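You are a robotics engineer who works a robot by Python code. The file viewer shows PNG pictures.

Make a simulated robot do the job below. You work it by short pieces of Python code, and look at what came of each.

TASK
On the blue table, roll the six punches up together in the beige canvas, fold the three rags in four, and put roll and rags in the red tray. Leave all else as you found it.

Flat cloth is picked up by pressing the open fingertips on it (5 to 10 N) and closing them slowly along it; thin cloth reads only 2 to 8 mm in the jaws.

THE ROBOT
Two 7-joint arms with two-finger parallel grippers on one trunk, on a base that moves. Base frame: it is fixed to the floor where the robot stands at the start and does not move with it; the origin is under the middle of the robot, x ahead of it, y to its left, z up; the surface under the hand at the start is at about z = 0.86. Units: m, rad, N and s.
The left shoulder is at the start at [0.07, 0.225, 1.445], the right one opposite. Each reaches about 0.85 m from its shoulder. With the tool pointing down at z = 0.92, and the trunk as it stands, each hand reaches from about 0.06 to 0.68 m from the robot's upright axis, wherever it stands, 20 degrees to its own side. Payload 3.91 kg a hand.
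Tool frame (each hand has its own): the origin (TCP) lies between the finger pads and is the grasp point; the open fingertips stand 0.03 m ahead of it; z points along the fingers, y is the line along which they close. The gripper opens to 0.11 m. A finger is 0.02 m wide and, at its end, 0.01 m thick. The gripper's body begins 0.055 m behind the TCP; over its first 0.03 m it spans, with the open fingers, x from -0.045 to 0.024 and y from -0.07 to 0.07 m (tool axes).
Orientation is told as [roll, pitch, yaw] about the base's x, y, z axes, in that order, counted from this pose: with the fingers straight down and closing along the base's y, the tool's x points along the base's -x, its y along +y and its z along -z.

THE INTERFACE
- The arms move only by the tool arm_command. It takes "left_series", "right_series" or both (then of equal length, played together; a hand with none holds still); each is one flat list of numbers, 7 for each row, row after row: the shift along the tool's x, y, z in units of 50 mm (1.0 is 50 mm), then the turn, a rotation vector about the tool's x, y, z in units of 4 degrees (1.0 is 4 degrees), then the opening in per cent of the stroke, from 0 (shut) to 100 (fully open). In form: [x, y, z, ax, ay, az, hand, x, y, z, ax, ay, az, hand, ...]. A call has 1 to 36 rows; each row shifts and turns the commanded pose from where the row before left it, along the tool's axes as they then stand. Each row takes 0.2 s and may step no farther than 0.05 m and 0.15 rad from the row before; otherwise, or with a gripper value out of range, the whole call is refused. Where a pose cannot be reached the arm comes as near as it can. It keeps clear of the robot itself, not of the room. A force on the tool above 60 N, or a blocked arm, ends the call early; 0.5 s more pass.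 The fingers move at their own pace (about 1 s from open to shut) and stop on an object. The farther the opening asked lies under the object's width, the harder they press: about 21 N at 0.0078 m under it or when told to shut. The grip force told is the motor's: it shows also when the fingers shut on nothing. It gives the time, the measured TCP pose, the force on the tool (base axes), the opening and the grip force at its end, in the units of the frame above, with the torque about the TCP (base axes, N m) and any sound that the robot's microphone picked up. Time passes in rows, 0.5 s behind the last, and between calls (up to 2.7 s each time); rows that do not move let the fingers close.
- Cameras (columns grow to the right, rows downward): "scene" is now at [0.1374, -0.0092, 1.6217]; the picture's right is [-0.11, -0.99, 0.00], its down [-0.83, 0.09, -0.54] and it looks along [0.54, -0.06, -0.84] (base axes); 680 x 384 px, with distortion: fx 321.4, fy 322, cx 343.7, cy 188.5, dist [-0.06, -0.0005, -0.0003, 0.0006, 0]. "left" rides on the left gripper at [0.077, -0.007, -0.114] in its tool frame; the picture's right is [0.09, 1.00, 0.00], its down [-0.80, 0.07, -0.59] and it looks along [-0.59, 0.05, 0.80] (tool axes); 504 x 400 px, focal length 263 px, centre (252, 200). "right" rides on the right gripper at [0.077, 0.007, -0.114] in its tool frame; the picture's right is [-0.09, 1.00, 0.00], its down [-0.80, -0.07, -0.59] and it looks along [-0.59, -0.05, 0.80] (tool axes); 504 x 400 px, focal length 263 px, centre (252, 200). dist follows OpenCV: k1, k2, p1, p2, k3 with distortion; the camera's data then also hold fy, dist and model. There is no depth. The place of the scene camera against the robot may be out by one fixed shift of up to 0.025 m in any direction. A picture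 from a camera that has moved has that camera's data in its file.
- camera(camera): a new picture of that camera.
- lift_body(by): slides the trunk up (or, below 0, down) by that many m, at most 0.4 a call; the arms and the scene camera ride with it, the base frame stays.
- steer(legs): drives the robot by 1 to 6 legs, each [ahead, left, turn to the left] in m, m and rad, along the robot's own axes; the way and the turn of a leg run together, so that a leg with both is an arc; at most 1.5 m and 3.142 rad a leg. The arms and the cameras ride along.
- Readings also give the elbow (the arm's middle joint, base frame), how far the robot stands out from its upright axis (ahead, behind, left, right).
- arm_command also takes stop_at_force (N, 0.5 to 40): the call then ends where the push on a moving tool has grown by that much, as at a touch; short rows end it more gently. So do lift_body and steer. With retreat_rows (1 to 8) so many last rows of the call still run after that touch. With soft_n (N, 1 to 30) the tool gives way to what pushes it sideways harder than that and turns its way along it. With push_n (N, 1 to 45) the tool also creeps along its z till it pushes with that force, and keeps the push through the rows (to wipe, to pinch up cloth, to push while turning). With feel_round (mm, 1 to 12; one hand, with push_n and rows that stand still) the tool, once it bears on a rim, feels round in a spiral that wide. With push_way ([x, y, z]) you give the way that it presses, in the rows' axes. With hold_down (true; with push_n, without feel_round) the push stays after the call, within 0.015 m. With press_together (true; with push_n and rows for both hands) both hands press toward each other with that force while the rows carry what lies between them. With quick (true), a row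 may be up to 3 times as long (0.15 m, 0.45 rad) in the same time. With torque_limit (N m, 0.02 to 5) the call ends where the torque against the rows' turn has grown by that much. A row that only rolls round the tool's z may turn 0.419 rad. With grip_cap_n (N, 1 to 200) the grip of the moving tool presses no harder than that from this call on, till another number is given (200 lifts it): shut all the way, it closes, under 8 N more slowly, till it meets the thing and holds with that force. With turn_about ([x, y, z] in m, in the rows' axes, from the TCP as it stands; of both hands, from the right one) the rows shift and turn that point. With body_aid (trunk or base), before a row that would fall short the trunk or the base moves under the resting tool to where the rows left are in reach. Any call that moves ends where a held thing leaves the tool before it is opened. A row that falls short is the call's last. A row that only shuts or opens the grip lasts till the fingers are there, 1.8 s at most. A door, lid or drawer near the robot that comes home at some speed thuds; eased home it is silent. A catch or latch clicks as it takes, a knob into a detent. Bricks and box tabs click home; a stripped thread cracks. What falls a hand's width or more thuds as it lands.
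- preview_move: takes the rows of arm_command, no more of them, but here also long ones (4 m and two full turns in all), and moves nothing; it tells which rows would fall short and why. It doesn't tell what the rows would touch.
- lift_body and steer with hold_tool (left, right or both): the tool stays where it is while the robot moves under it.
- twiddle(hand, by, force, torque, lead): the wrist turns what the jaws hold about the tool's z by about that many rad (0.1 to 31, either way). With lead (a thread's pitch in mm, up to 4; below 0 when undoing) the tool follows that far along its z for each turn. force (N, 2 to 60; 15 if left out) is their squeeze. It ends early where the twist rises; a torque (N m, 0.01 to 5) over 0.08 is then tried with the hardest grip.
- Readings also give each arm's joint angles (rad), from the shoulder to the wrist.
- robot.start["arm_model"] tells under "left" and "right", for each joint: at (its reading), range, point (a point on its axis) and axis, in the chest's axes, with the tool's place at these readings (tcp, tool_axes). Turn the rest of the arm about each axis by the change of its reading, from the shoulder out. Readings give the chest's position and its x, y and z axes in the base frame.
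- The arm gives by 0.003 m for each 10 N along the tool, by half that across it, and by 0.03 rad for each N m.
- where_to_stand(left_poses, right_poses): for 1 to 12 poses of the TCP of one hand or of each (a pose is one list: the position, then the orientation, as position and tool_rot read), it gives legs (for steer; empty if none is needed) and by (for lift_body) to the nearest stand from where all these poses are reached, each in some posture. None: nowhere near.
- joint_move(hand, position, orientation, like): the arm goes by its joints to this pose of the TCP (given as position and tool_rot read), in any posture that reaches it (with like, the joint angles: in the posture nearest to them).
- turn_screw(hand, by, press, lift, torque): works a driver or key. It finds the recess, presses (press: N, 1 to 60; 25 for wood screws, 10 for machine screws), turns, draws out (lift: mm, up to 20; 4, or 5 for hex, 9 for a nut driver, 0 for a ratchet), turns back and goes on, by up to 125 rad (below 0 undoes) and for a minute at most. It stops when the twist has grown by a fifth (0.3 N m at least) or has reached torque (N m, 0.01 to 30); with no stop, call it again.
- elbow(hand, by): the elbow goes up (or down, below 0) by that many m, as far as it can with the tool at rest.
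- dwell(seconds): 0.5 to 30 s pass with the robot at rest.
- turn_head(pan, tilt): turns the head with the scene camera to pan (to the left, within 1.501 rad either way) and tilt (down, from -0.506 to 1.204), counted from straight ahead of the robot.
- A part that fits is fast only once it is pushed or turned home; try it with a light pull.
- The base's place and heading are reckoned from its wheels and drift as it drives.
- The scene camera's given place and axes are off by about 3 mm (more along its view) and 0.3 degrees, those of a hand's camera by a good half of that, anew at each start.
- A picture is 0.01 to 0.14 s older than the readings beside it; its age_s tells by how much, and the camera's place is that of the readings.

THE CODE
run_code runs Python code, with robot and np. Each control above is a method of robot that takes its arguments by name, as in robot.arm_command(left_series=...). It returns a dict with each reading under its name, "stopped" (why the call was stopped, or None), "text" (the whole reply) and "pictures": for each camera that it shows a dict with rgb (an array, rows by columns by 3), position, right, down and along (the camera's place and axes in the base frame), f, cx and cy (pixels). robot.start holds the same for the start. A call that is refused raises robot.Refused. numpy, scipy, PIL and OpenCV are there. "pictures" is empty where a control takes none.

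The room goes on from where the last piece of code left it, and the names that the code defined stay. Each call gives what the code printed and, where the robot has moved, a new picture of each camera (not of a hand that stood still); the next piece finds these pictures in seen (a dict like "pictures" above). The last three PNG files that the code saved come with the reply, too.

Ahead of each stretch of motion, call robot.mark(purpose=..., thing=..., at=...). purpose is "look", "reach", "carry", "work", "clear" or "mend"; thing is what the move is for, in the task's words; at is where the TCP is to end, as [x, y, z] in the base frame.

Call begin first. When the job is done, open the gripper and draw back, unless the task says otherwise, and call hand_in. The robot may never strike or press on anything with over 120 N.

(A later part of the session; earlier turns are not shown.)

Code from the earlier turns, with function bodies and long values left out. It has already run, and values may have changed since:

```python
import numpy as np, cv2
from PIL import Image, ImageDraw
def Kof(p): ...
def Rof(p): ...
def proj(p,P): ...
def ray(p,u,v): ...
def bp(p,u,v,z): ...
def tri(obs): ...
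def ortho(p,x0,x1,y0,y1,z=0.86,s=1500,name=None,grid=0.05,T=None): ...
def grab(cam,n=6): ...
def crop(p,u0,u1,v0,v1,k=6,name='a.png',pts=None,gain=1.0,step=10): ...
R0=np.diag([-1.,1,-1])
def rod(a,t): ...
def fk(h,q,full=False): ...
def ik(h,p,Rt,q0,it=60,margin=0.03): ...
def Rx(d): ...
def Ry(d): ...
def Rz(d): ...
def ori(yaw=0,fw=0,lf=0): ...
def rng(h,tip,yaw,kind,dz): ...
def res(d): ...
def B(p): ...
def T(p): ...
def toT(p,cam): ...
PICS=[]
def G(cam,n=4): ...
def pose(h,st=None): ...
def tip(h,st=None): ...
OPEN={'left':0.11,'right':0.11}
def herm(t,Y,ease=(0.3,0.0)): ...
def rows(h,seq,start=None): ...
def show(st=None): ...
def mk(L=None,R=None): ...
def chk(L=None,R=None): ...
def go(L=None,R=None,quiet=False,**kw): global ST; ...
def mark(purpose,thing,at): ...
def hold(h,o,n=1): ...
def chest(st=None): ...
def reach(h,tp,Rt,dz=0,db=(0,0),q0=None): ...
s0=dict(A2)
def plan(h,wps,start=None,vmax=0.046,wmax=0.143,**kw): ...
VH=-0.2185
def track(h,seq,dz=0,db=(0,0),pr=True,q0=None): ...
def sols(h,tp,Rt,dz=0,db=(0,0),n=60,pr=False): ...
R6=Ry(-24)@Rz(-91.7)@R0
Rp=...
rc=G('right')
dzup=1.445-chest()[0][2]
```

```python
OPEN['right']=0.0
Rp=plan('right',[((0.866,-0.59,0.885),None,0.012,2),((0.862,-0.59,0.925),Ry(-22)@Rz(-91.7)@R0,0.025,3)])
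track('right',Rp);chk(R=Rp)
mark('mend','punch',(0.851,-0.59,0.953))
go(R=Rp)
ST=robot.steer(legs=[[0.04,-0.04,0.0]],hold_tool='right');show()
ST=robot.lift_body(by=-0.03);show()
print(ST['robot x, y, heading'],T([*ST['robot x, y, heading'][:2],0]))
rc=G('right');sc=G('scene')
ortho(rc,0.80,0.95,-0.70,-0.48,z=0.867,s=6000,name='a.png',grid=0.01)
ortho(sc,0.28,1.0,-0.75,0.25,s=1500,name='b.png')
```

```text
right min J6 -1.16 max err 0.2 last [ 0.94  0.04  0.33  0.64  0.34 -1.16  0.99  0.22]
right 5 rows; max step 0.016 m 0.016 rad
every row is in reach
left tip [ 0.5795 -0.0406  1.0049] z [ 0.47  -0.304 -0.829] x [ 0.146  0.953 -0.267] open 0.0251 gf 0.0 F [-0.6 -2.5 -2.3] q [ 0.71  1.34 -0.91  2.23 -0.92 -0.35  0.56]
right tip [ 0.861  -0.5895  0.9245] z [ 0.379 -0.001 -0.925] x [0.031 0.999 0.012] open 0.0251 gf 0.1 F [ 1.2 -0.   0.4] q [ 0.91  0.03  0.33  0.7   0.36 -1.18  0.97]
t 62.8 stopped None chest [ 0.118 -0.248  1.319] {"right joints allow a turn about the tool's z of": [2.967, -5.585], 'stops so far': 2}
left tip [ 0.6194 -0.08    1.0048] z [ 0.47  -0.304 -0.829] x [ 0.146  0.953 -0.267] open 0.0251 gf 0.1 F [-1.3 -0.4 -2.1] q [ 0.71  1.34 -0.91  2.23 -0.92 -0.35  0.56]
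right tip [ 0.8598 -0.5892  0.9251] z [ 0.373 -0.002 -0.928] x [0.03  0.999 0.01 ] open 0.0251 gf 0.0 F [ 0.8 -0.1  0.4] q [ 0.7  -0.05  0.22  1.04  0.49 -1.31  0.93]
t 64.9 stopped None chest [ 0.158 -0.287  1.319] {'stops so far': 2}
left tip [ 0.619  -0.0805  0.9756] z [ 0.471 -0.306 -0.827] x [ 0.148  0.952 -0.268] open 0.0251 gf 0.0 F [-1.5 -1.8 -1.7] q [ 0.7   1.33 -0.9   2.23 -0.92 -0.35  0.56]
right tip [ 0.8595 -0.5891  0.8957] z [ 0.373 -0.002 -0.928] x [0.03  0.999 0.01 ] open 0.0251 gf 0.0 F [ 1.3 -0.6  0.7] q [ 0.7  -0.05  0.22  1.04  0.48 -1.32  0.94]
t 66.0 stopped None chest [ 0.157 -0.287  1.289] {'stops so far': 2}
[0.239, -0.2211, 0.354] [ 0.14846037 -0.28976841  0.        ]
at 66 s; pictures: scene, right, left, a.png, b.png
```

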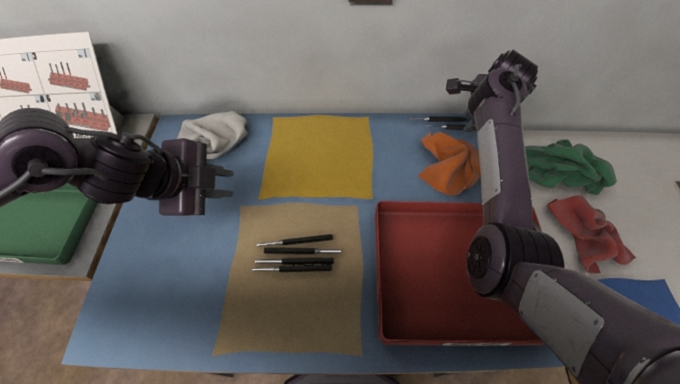

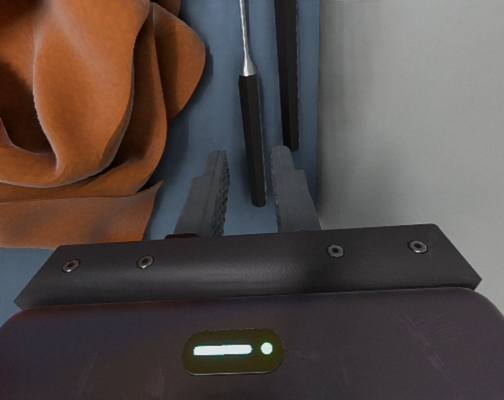

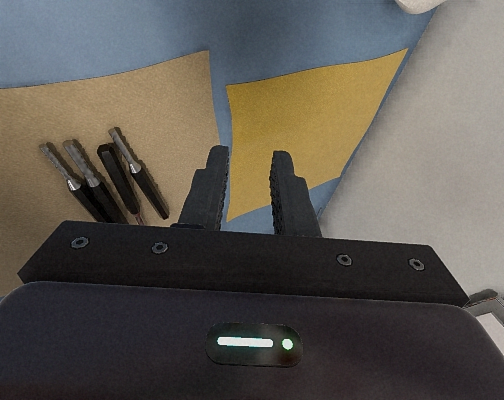

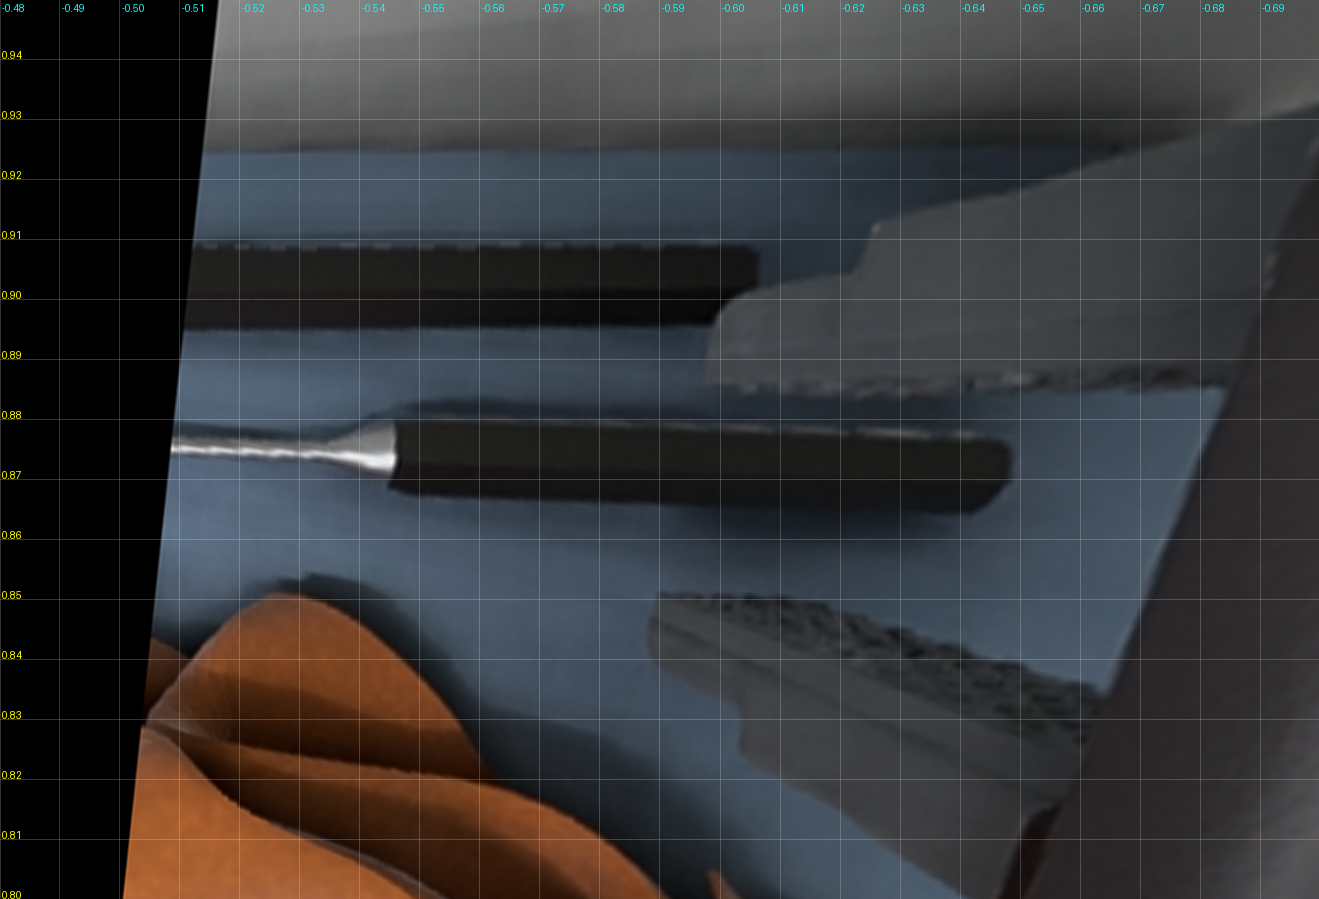

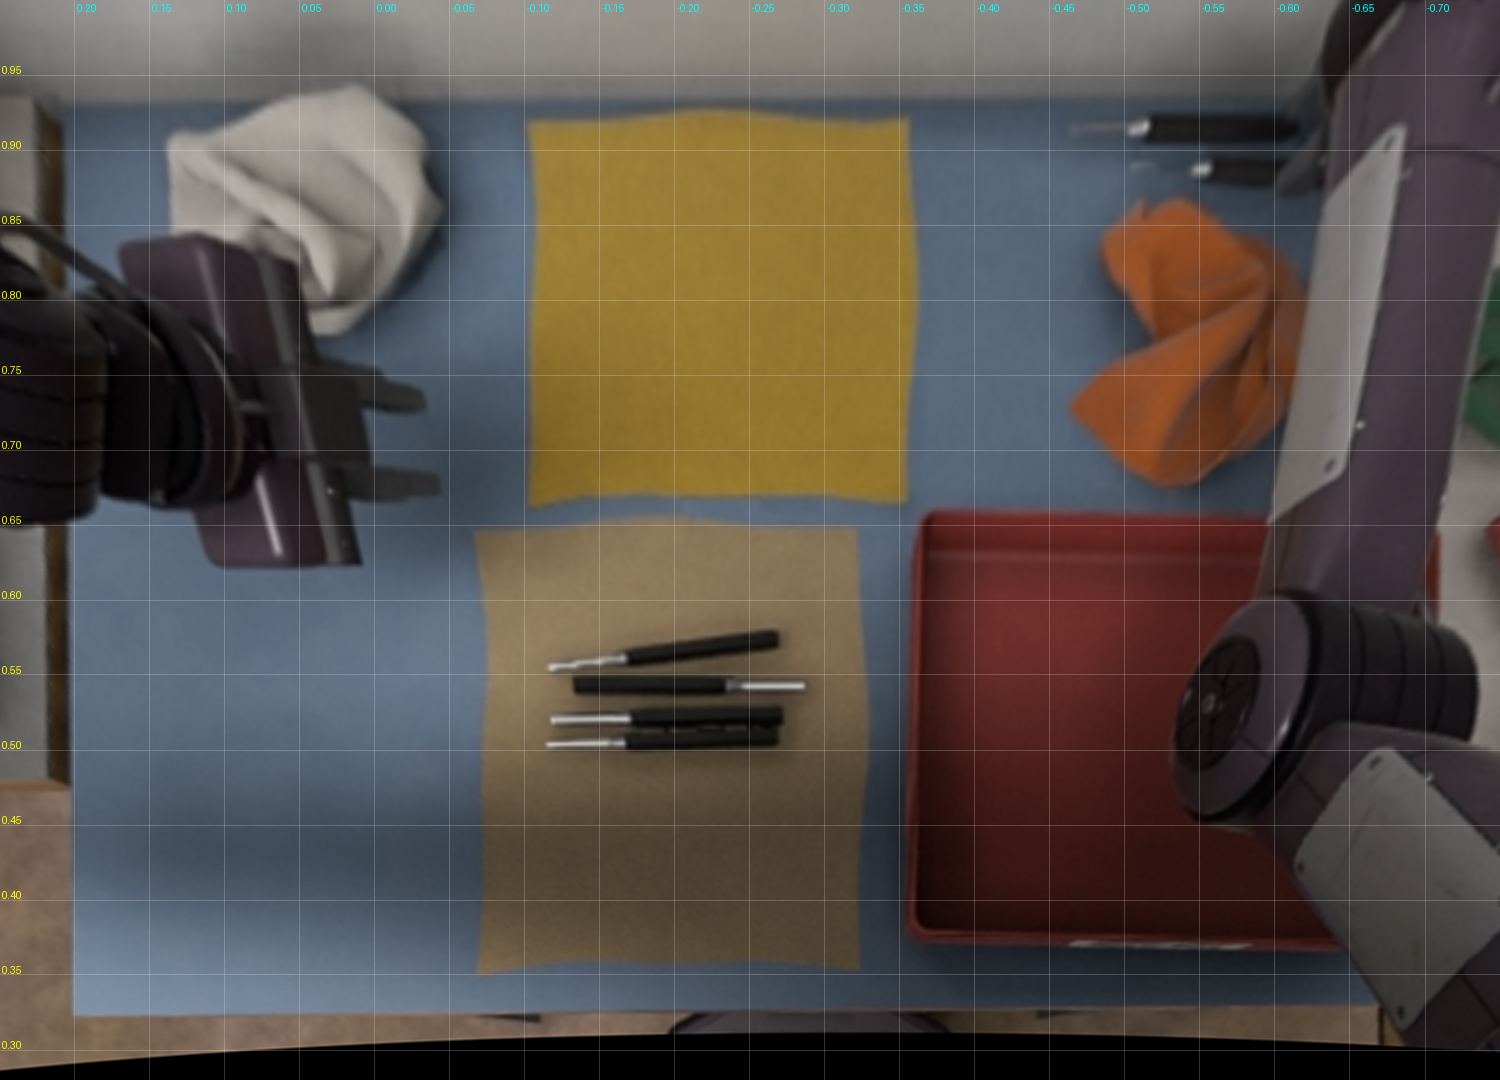

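```python
R6=Ry(-11)@Rz(-92)@R0
Rp=plan('right',[((0.8715,-0.591,0.879),R6,0.021,4),((0.8738,-0.591,0.8675),R6,0.021,3)],ease=(0.6,0.5))
track('right',Rp);chk(R=Rp)
mark('reach','punch',(0.868,-0.591,0.894))
go(R=Rp)
Rp=plan('right',[((0.8745,-0.591,0.861),R6,0.021,4)],ease=(1,1))
go(R=Rp,stop_at_force=5)
rc=G('right');crop(rc,170,340,30,240,k=5,name='b.png',gain=1.8)
```

```text
right min J6 -1.33 max err 0.2 last [ 1.    0.03  0.2   0.47  0.39 -1.25  1.07  0.18]
right 7 rows; max step 0.007 m 0.063 rad
every row is in reach
left tip [ 0.6193 -0.0804  0.9749] z [ 0.47  -0.305 -0.828] x [ 0.146  0.952 -0.268] open 0.0251 gf 0.1 F [-2.2 -1.2 -2.4] q [ 0.7   1.33 -0.9   2.23 -0.92 -0.35  0.55]
right tip [ 0.8741 -0.5916  0.8665] z [ 0.193 -0.001 -0.981] x [0.033 0.999 0.005] open 0.0221 gf 0.1 F [-0.5 -0.3  1. ] q [ 0.97  0.03  0.2   0.52  0.42 -1.27  1.05]
t 68.4 stopped None chest [ 0.158 -0.287  1.289] {"right joints allow a turn about the tool's z of": [2.269, -5.061], 'stops so far': 2}
left tip [ 0.6194 -0.0804  0.9751] z [ 0.472 -0.304 -0.828] x [ 0.146  0.953 -0.267] open 0.0251 gf 0.1 F [-0.7 -2.  -1.4] q [ 0.7   1.33 -0.9   2.23 -0.92 -0.35  0.55]
right tip [ 0.8752 -0.5913  0.864 ] z [ 0.191 -0.001 -0.982] x [0.033 0.999 0.005] open 0.0221 gf 0.0 F [-0.4 -1.1  1.3] q [ 0.99  0.03  0.2   0.49  0.4  -1.25  1.06]
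t 70.1 stopped stopped in row 4 (right hand): the force on the tool changed by as much as was asked; the commanded pose now lies on the row's line, as far along as the tool got chest [ 0.158 -0.287  1.289] {"right joints allow a turn about the tool's z of": [2.094, -5.061], 'stops so far': 2, 'stopped in row 4 (right hand)': "the force on the tool changed by as much as was asked; the commanded pose now lies on the row's line, as far along as the tool got"}
at 70 s; pictures: scene, right, b.png
```

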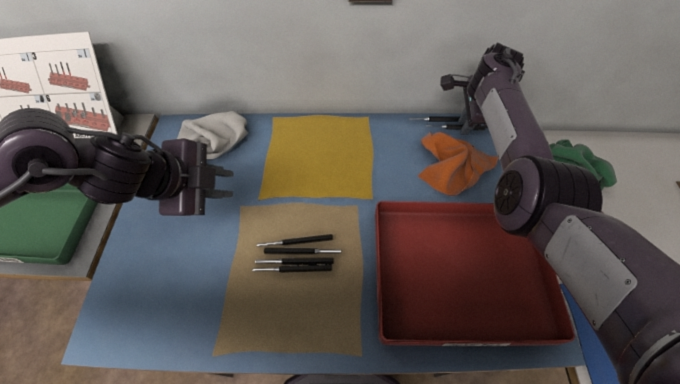

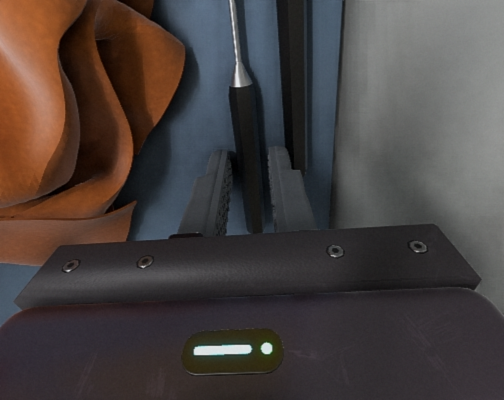

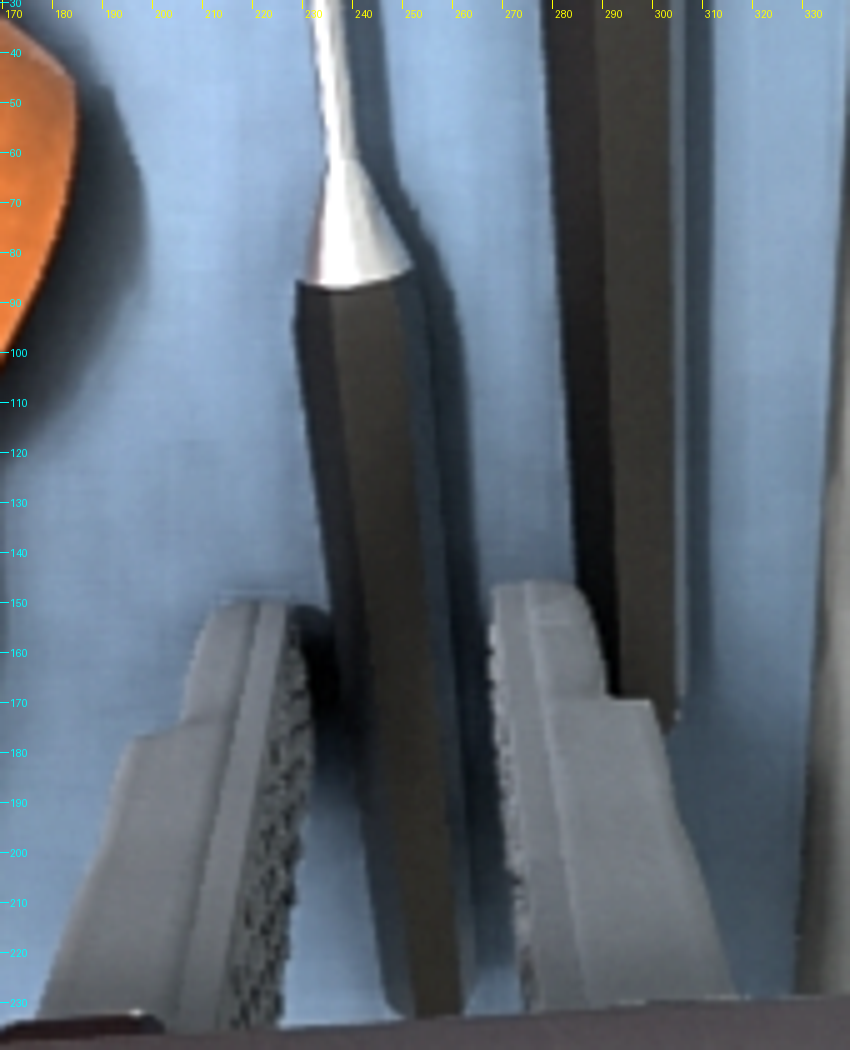

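```python
t0=tip('right')
Rp=plan('right',[(t0+[-0.0006,0,-0.0006],None,0.0,1),(None,None,0,4)])
go(R=Rp,grip_cap_n=12)
if ST['right_opening']>0.01:
    mark('carry','punch',pose('right')[0]+[0,0,0.11])
    ST=robot.lift_body(by=0.11);show()
rc=G('right');crop(rc,170,340,30,240,k=5,name='b.png',gain=1.8)
```

```text
left tip [ 0.6193 -0.0803  0.975 ] z [ 0.472 -0.304 -0.828] x [ 0.146  0.953 -0.267] open 0.0251 gf 0.1 F [-0.7 -2.1 -1.4] q [ 0.7   1.33 -0.9   2.23 -0.92 -0.35  0.55]
right tip [ 0.8744 -0.5913  0.8635] z [ 0.184  0.003 -0.983] x [0.03  1.    0.009] open 0.0129 gf 12.2 F [-0.6  0.2  1.6] q [ 0.99  0.03  0.2   0.48  0.4  -1.26  1.06]
t 72.1 stopped None chest [ 0.158 -0.287  1.289] {'left_mean force': [0.06, -2.2, -1.43], 'right_mean force': [-0.71, 0.0, 1.89], "right joints allow a turn about the tool's z of": [2.269, -5.061], 'stops so far': 2}
left tip [ 0.6198 -0.0805  1.0842] z [ 0.47  -0.305 -0.828] x [ 0.146  0.952 -0.268] open 0.0251 gf 0.0 F [-0.1 -0.2 -2.1] q [ 0.71  1.34 -0.91  2.23 -0.92 -0.35  0.56]
right tip [ 0.8741 -0.5912  0.9718] z [ 0.184  0.001 -0.983] x [0.03  1.    0.007] open 0.0129 gf 12.1 F [ 0.2 -0.6  0. ] q [ 0.99  0.03  0.2   0.49  0.4  -1.26  1.06]
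t 74.2 stopped None chest [ 0.159 -0.287  1.399] {'stops so far': 2}
at 74 s; pictures: scene, right, left, b.png
```

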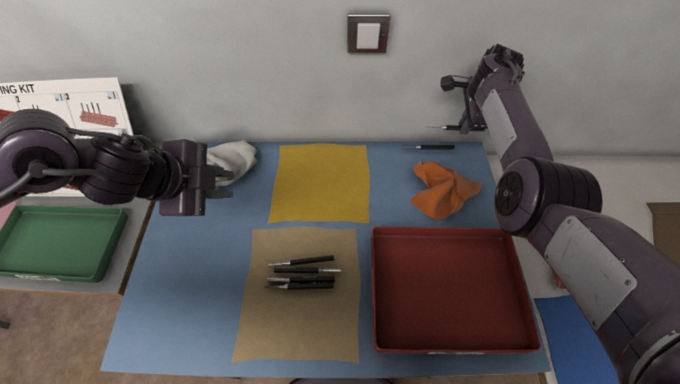

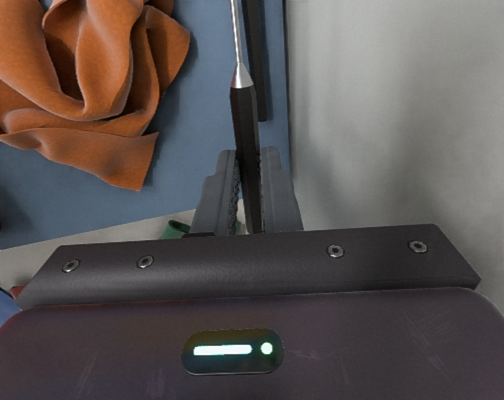

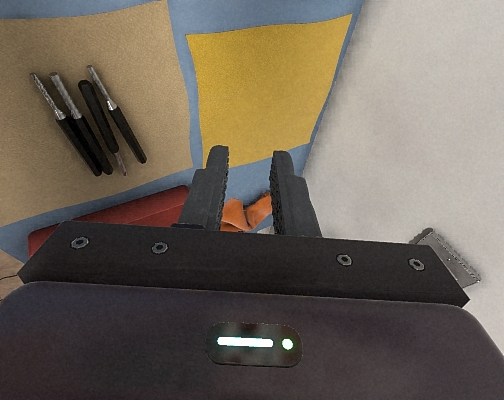

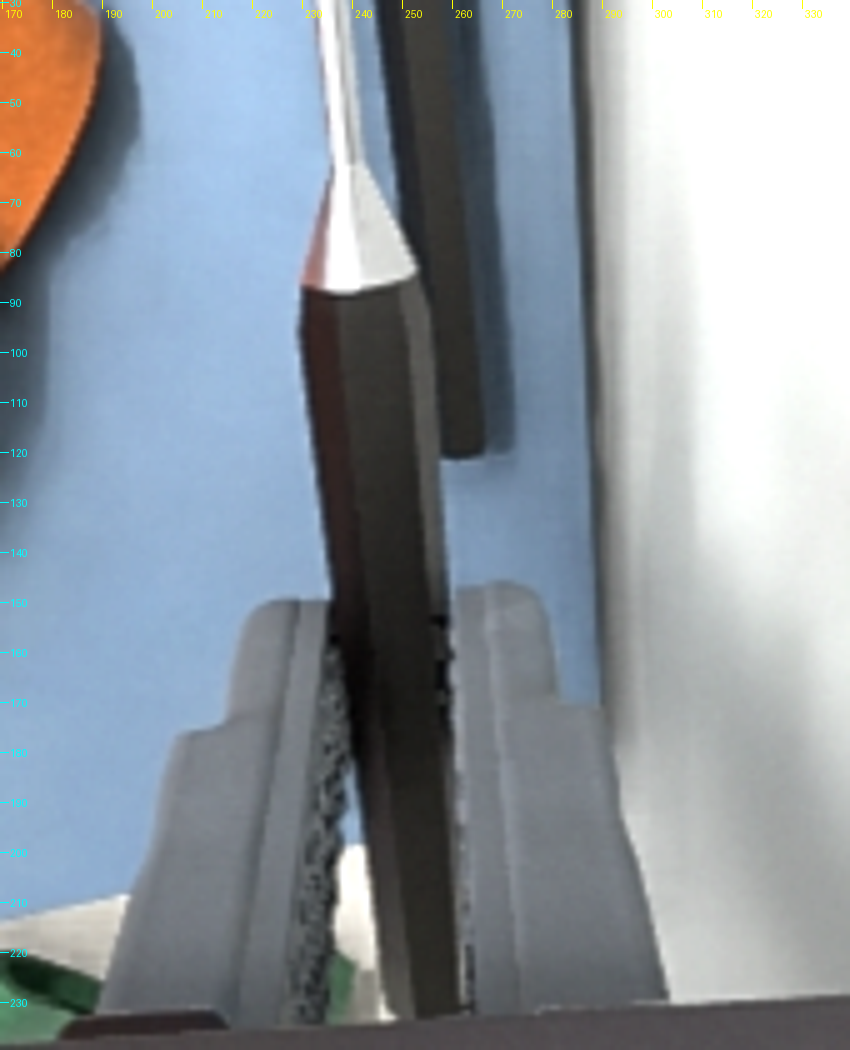

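```python
Lp=plan('left',[((0.55,-0.185,0.92),ori(-90,6,-5),0.09,9),((0.532,-0.203,0.885),ori(-90,2),0.092,4)])
Rp=plan('right',[((0.68,-0.44,0.96),Ry(-14)@Rz(-91)@R0,0,13)])
track('left',Lp);track('right',Rp);chk(Lp,Rp)
mark('reach','punches',(0.532,-0.203,0.915))
go(Lp,Rp)
lc=G('left');ortho(lc,0.45,0.62,-0.31,-0.10,z=0.868,s=6000,name='a.png',grid=0.01)
```

```text
left min J6 -0.74 max err 0.2 last [ 0.75  0.5  -1.28  1.64 -1.42 -0.74  0.96  0.19]
right min J6 -1.59 max err 0.0 last [ 0.21  0.03 -0.4   1.63  0.92 -1.59  1.07  0.  ]
left 13 rows; max step 0.027 m 0.058 rad
right 13 rows; max step 0.024 m 0.005 rad
every row is in reach
left tip [ 0.5314 -0.2035  0.886 ] z [ 0.033 -0.002 -0.999] x [-0.002  1.    -0.002] open 0.0905 gf 0.1 F [ 0.2  1.1 -1.2] q [ 0.93  0.52 -1.52  1.68 -1.3  -0.6   1.05]
right tip [ 0.6807 -0.4394  0.9599] z [ 0.246 -0.    -0.969] x [0.021 1.    0.005] open 0.0129 gf 12.0 F [ 0.6 -0.5 -0.4] q [ 0.2   0.04 -0.4   1.64  0.92 -1.58  1.08]
t 77.8 stopped None chest [ 0.158 -0.288  1.4  ] {"left joints allow a turn about the tool's z of": [4.538, -2.094], "right joints allow a turn about the tool's z of": [2.443, -5.934], 'stops so far': 2}
at 78 s; pictures: scene, right, left, a.png
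```

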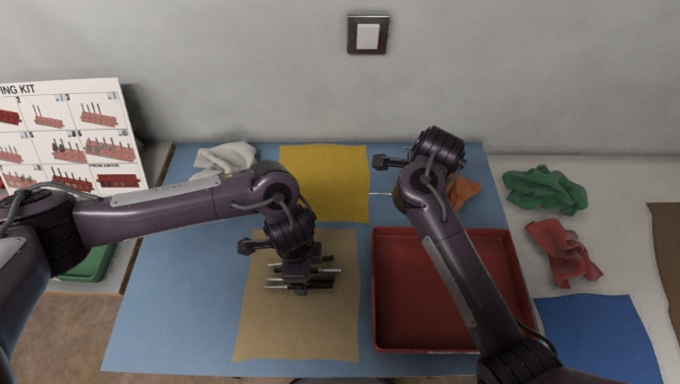

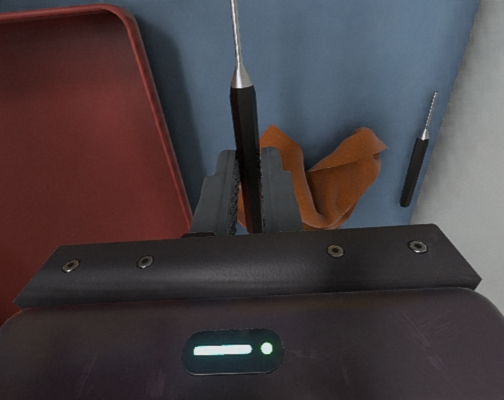

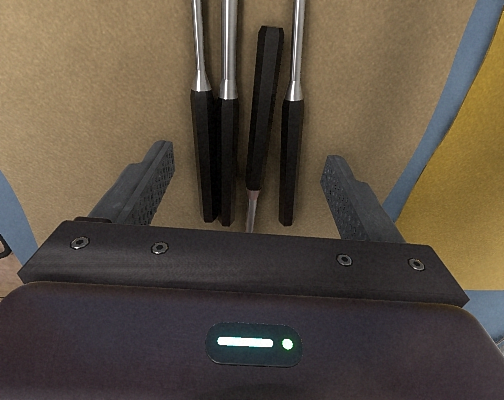

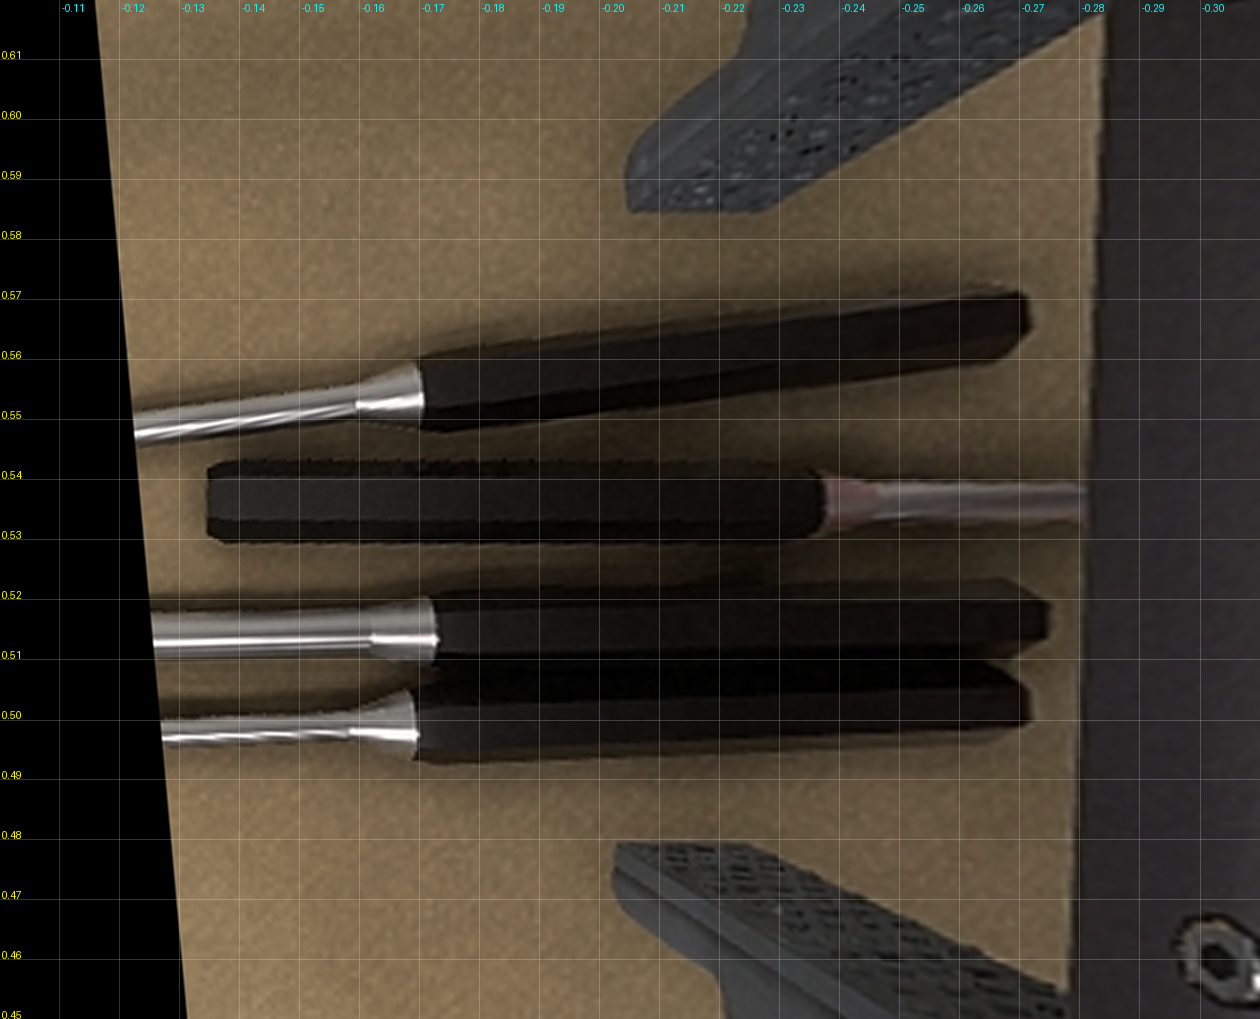

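```python
Rv=ori(-89.3,0)
Lp=plan('left',[((0.532,-0.215,0.8645),Rv,0.084,4)],ease=(0.6,0.1))
for w in np.linspace(0.08,0.056,7):
    f=(0.084-w)/0.028
    near=0.490+0.0045*min(1,f*2)
    Lp.append((np.array([near+w/2,-0.215,0.8945]),Rv,w))
Lp.append(Lp[-1])
chk(Lp)
mark('work','punches',(0.5225,-0.215,0.8945))
go(Lp,grip_cap_n=4)
lc=G('left');ortho(lc,0.45,0.62,-0.31,-0.10,z=0.868,s=6000,name='a.png',grid=0.01)
```

```text
left 12 rows; max step 0.008 m 0.010 rad
every row is in reach
left tip [ 0.5225 -0.2149  0.8644] z [ 0.    -0.002 -1.   ] x [-0.009  1.    -0.002] open 0.0571 gf 0.6 F [ 2.  -0.2 -1.1] q [ 0.9   0.47 -1.54  1.6  -1.27 -0.6   1.03]
right tip [ 0.6808 -0.4394  0.96  ] z [ 0.246 -0.    -0.969] x [0.021 1.    0.005] open 0.0129 gf 12.5 F [ 0.6 -0.5 -0.2] q [ 0.2   0.04 -0.4   1.64  0.92 -1.58  1.08]
t 81.1 stopped None chest [ 0.158 -0.288  1.4  ] {"left joints allow a turn about the tool's z of": [4.538, -2.094], 'stops so far': 2}
at 81 s; pictures: scene, left, a.png
```

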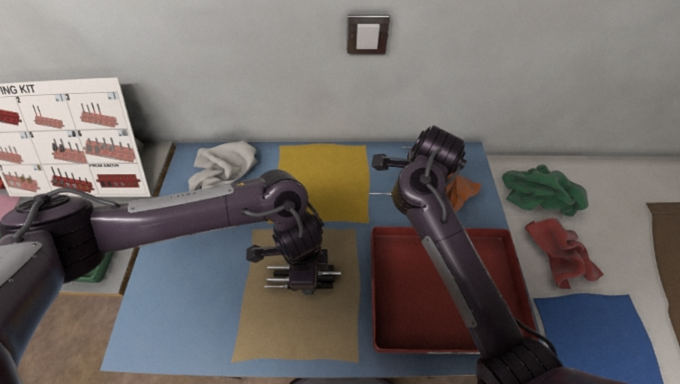

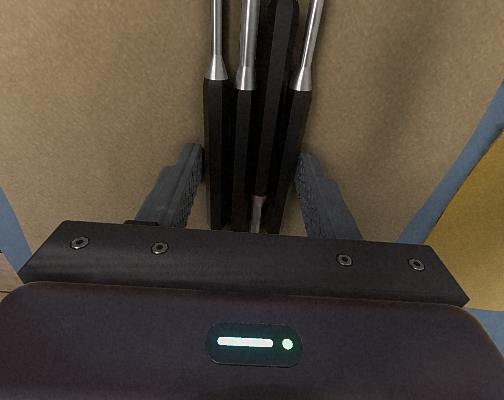

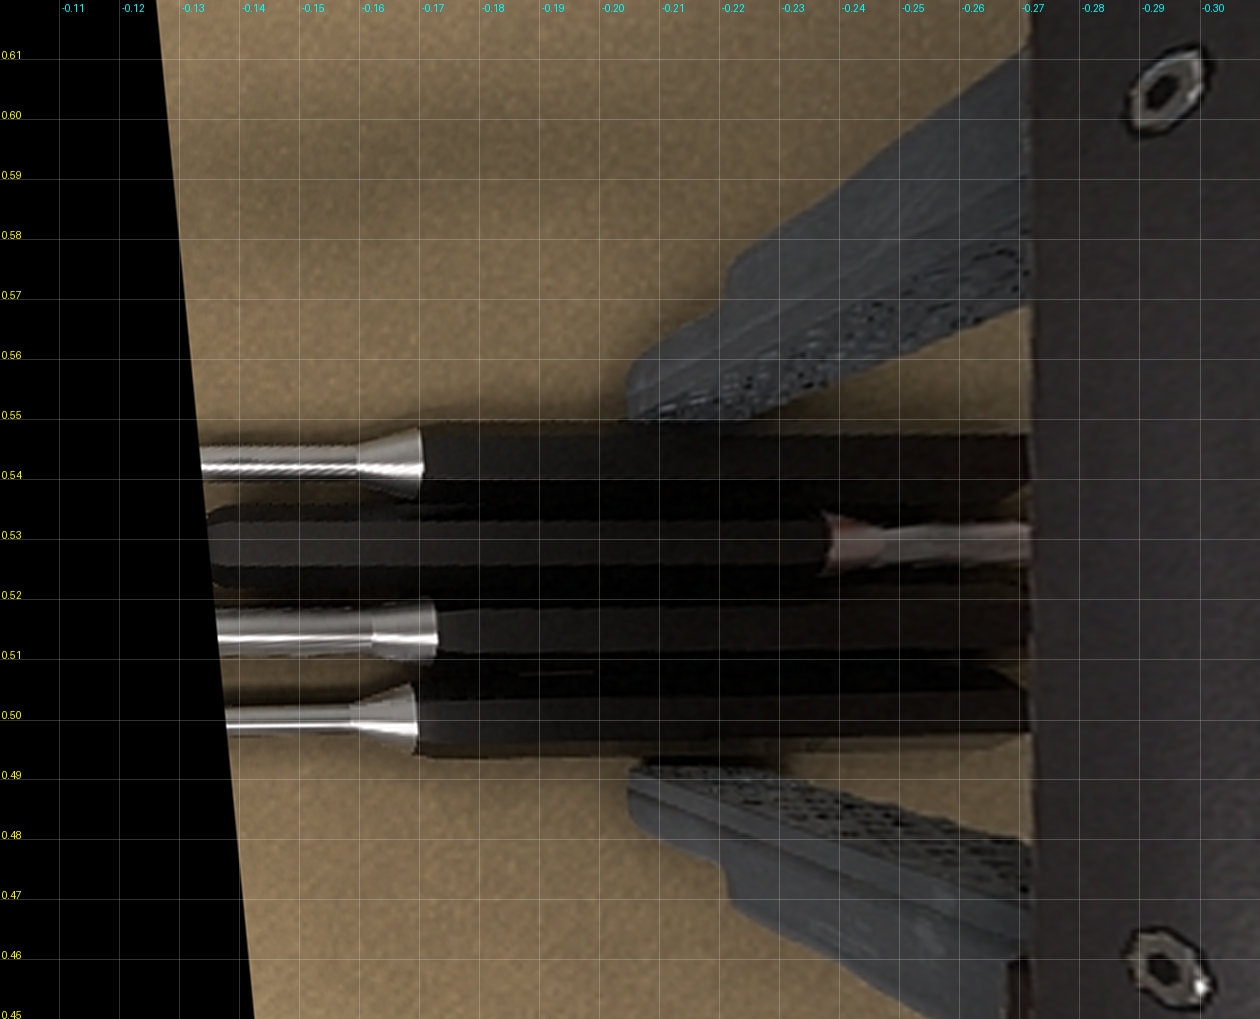

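```python
t0=tip('left')
Lp=plan('left',[(t0,None,0.066,2),(t0+[0,0.002,0.03],None,0.066,2),((0.58,0.02,1.02),ori(-90,15,-20),0.03,8)])
RE=Ry(-10.6)@Rz(-89.8)@R0
Rp=plan('right',[(None,None,0,4),((0.56,-0.27,0.91),Ry(-13)@Rz(-90)@R0,0,8),((0.5162,VH,0.8835),RE,0,5)],ease=(0,0.2))
track('left',Lp);print(track('right',Rp)[::2].round(2));chk(Lp,Rp)
```

```text
left min J6 -0.59 max err 0.3 last [ 0.89  1.49 -1.26  1.99 -0.87  0.01  0.47  0.01]
right min J6 -1.58 max err 0.2 last [ 0.11 -0.11 -1.07  1.46  1.16 -1.44  1.48  0.08]
[[ 0.21  0.03 -0.4   1.62  0.92 -1.58  1.07  0.08]
 [ 0.21  0.03 -0.4   1.62  0.92 -1.58  1.07  0.08]
 [ 0.2   0.03 -0.42  1.63  0.93 -1.58  1.08  0.09]
 [ 0.17  0.05 -0.56  1.66  0.99 -1.57  1.16  0.01]
 [ 0.15  0.05 -0.76  1.66  1.07 -1.55  1.28  0.02]
 [ 0.16  0.02 -0.94  1.61  1.13 -1.52  1.38  0.01]
 [ 0.15 -0.02 -1.02  1.56  1.16 -1.49  1.43  0.01]
 [ 0.12 -0.07 -1.06  1.5   1.16 -1.45  1.47  0.01]
 [ 0.11 -0.11 -1.07  1.46  1.16 -1.44  1.48  0.08]]
left 17 rows; max step 0.041 m 0.065 rad
right 17 rows; max step 0.036 m 0.010 rad
every row is in reach
at 81 s; pictures: scene
```

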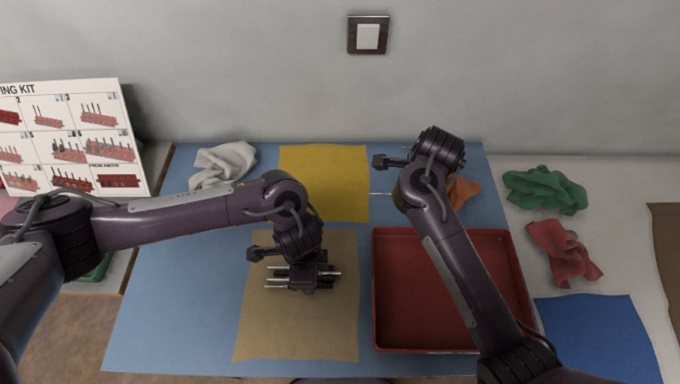

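```python
mark('carry','punch',(0.511,VH,0.913))
go(Lp,Rp)
rc=G('right');ortho(rc,0.46,0.59,-0.30,-0.10,z=0.873,s=6000,name='a.png',grid=0.01,)
print(rc['position'])
```

```text
left tip [0.5801 0.0196 1.0211] z [ 0.258 -0.331 -0.908] x [ 0.002  0.94  -0.342] open 0.0316 gf 0.1 F [-1.4 -2.9 -2.6] q [ 1.14  1.5  -1.5   2.01 -0.86  0.01  0.49]
right tip [ 0.5158 -0.2179  0.8837] z [ 0.184 -0.001 -0.983] x [-0.004  1.    -0.002] open 0.0129 gf 11.5 F [ 1.1 -0.5 -0.7] q [ 0.11 -0.1  -1.08  1.48  1.17 -1.45  1.48]
t 86.0 stopped None chest [ 0.156 -0.285  1.398] {"left joints allow a turn about the tool's z of": [3.491, -2.443], "right joints allow a turn about the tool's z of": [0.0, -6.283], 'stops so far': 2}
[ 0.49602844 -0.14020423  1.0271    ]
at 86 s; pictures: scene, right, left, a.png
```

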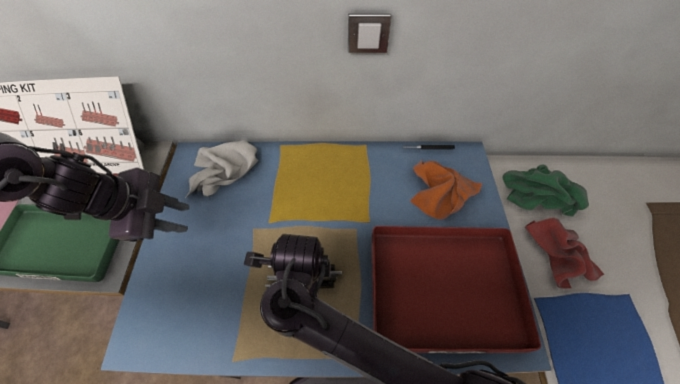

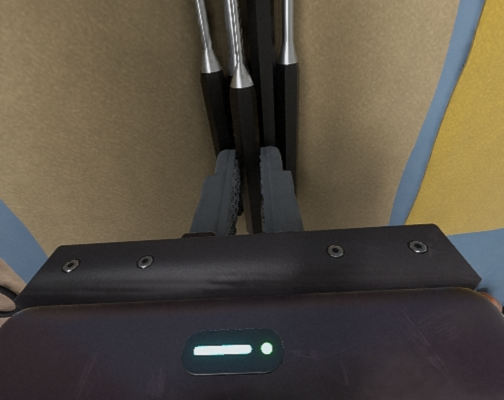

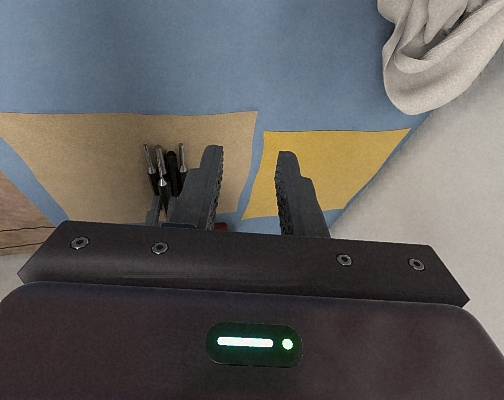

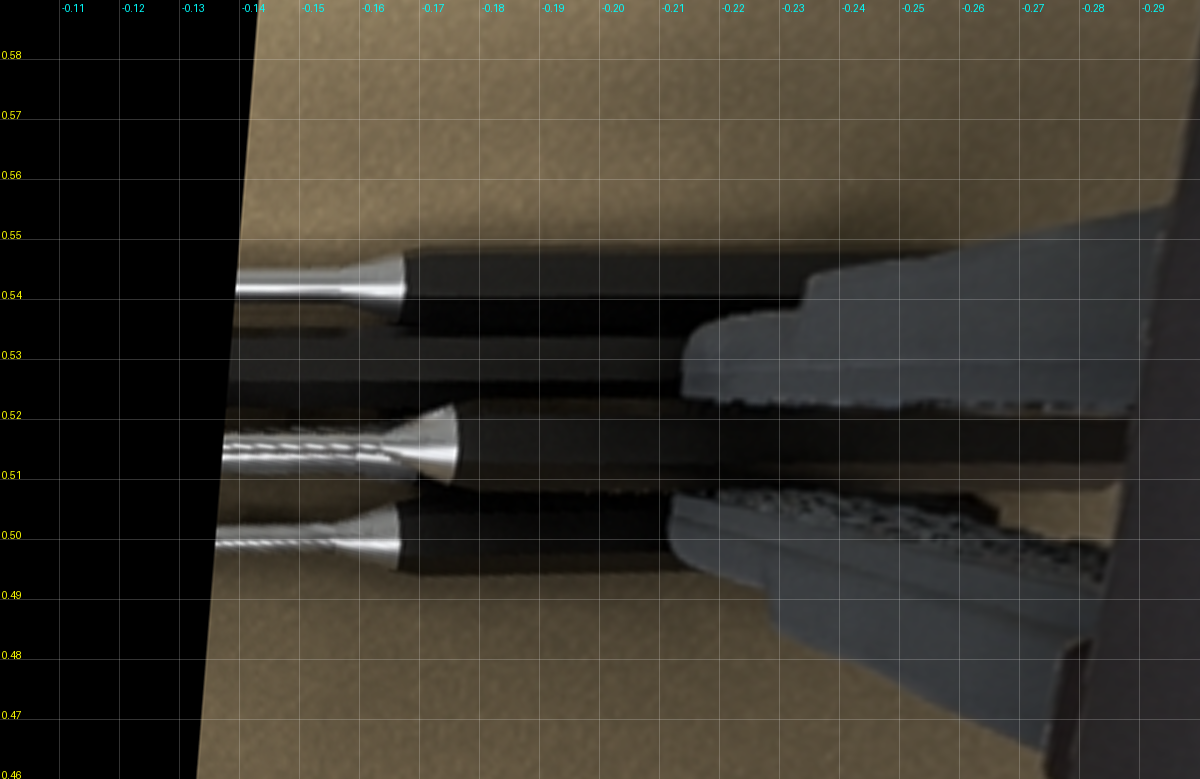

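```python
t0=np.array([0.5163,VH,0.8768])
R5=Ry(-21)@Rz(-89.7)@R0
Rp=plan('right',[(t0,RE,0,3),(t0,None,0,1),(t0+[0,0,0.0004],None,0.019,1),(t0+[0,0,0.001],None,0.019,2),(t0+[-0.003,-0.003,0.028],Ry(-14)@Rz(-90)@R0,0.021,3),((0.70,-0.42,0.97),Ry(-21)@Rz(-90)@R0,0.021,7),((0.889,-0.552,1.008),R5,0.021,8)])
track('right',Rp);chk(R=Rp)
mark('carry','punch',(0.511,VH,0.906))
go(R=Rp)
sc=G('scene');ortho(sc,0.44,0.62,-0.34,-0.06,z=0.872,s=4000,name='b.png',grid=0.01)
lc=G('left');crop(lc,110,230,110,230,k=8,name='a.png',gain=1.8)
```

```text
right min J6 -1.54 max err 0.3 last [ 0.85 -0.07  0.19  0.8   0.45 -1.24  1.    0.03]
right 26 rows; max step 0.045 m 0.025 rad
every row is in reach
left tip [0.5801 0.0194 1.0212] z [ 0.258 -0.331 -0.908] x [ 0.002  0.94  -0.342] open 0.0316 gf 0.1 F [-3.3 -1.9 -1.1] q [ 1.14  1.51 -1.51  2.02 -0.85  0.01  0.48]
right tip [ 0.8887 -0.5535  1.0073] z [ 0.36  -0.003 -0.933] x [-0.002  1.    -0.004] open 0.0218 gf 0.1 F [0.7 0.4 0.1] q [ 0.81 -0.06  0.16  0.86  0.42 -1.26  1.04]
t 92.8 stopped None chest [ 0.158 -0.287  1.399] {"right joints allow a turn about the tool's z of": [4.014, -6.283], 'stops so far': 2}
at 93 s; pictures: scene, right, b.png, a.png
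```

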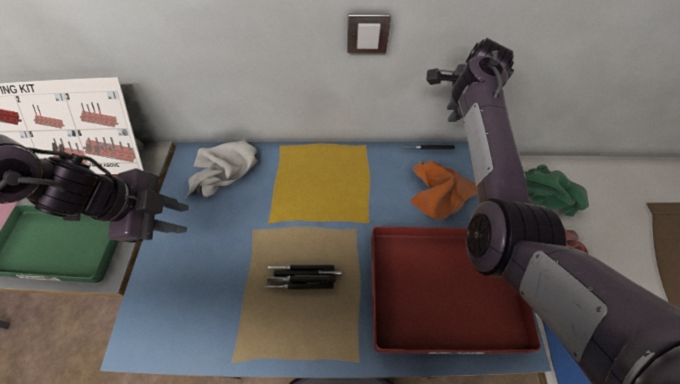

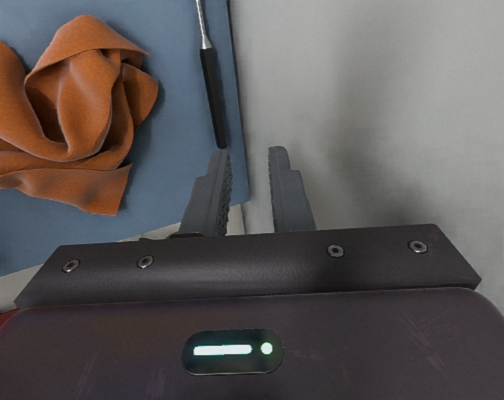

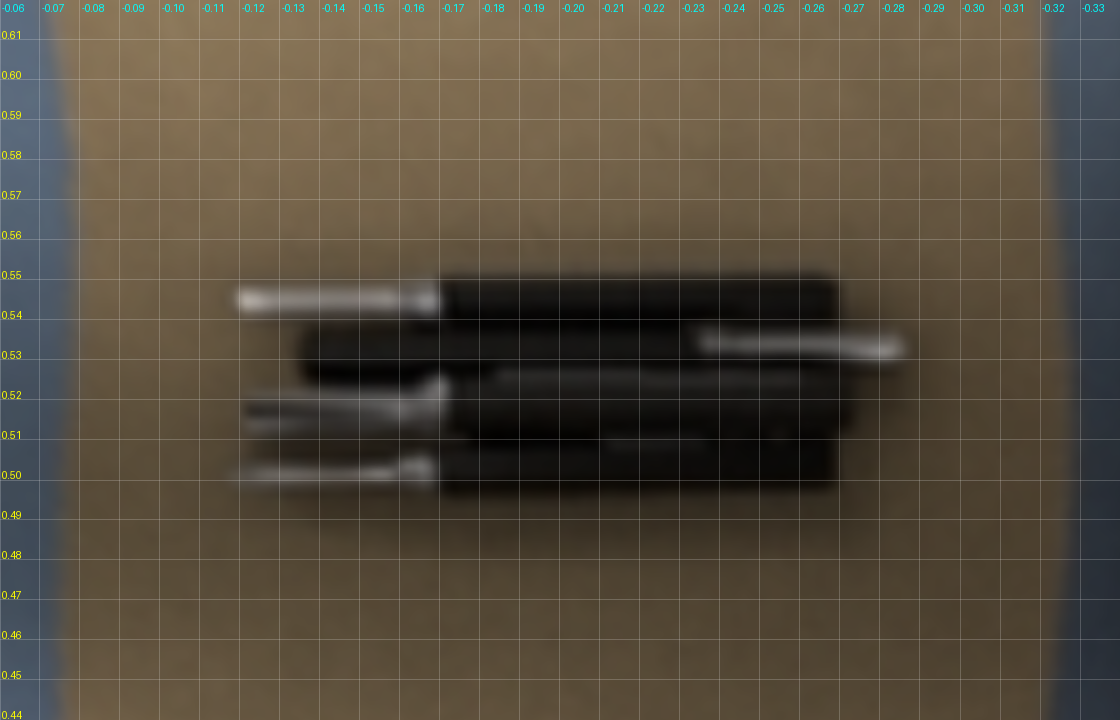

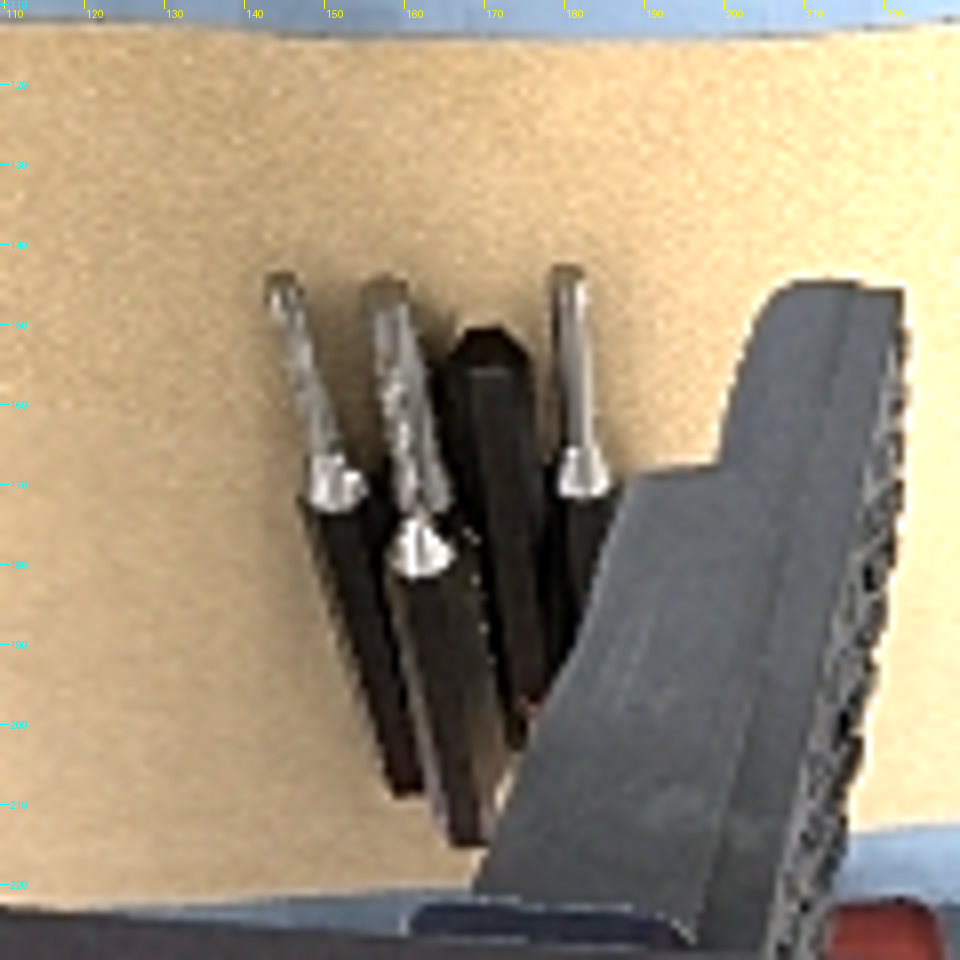

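```python
scs=[p for p in PICS if p['cam']=='scene']
for i,p in enumerate(scs): print(i,p['t'],p['position'].round(3))
def wallortho(p,u,v0,v1,z0,z1,s=5000):
    zs=z1-np.arange(int((z1-z0)*s))/s; vs=v1-np.arange(int((v1-v0)*s))/s
    Z,V=np.meshgrid(zs,vs,indexing='ij');P=np.stack([np.full_like(Z,u),V,Z],-1)
    uv=proj(p,P).astype(np.float32)
    return cv2.remap(p['rgb'],uv[...,0],uv[...,1],cv2.INTER_CUBIC)
ims=[wallortho(p,0.935,-0.40,-0.28,1.12,1.25,3500) for p in(s0,scs[0],scs[2],scs[-1])]
Image.fromarray(np.hstack(ims)).save('a.png')
rc=G('right');crop(rc,170,300,0,240,k=5,name='b.png',gain=1.3,pts=[(0.925,v,0.86) for v in(-.52,-.55,-.6,-.65,-.69)])
```

```text
0 3.6 [ 0.252 -0.254  1.616]
1 13.7 [ 0.253 -0.255  1.616]
2 21.9 [ 0.254 -0.254  1.559]
3 28.9 [ 0.255 -0.254  1.559]
4 38.0 [ 0.255 -0.254  1.559]
5 56.7 [ 0.254 -0.253  1.56 ]
6 66.0 [ 0.293 -0.293  1.46 ]
7 92.8 [ 0.294 -0.292  1.57 ]
at 93 s; pictures: a.png, b.png
```

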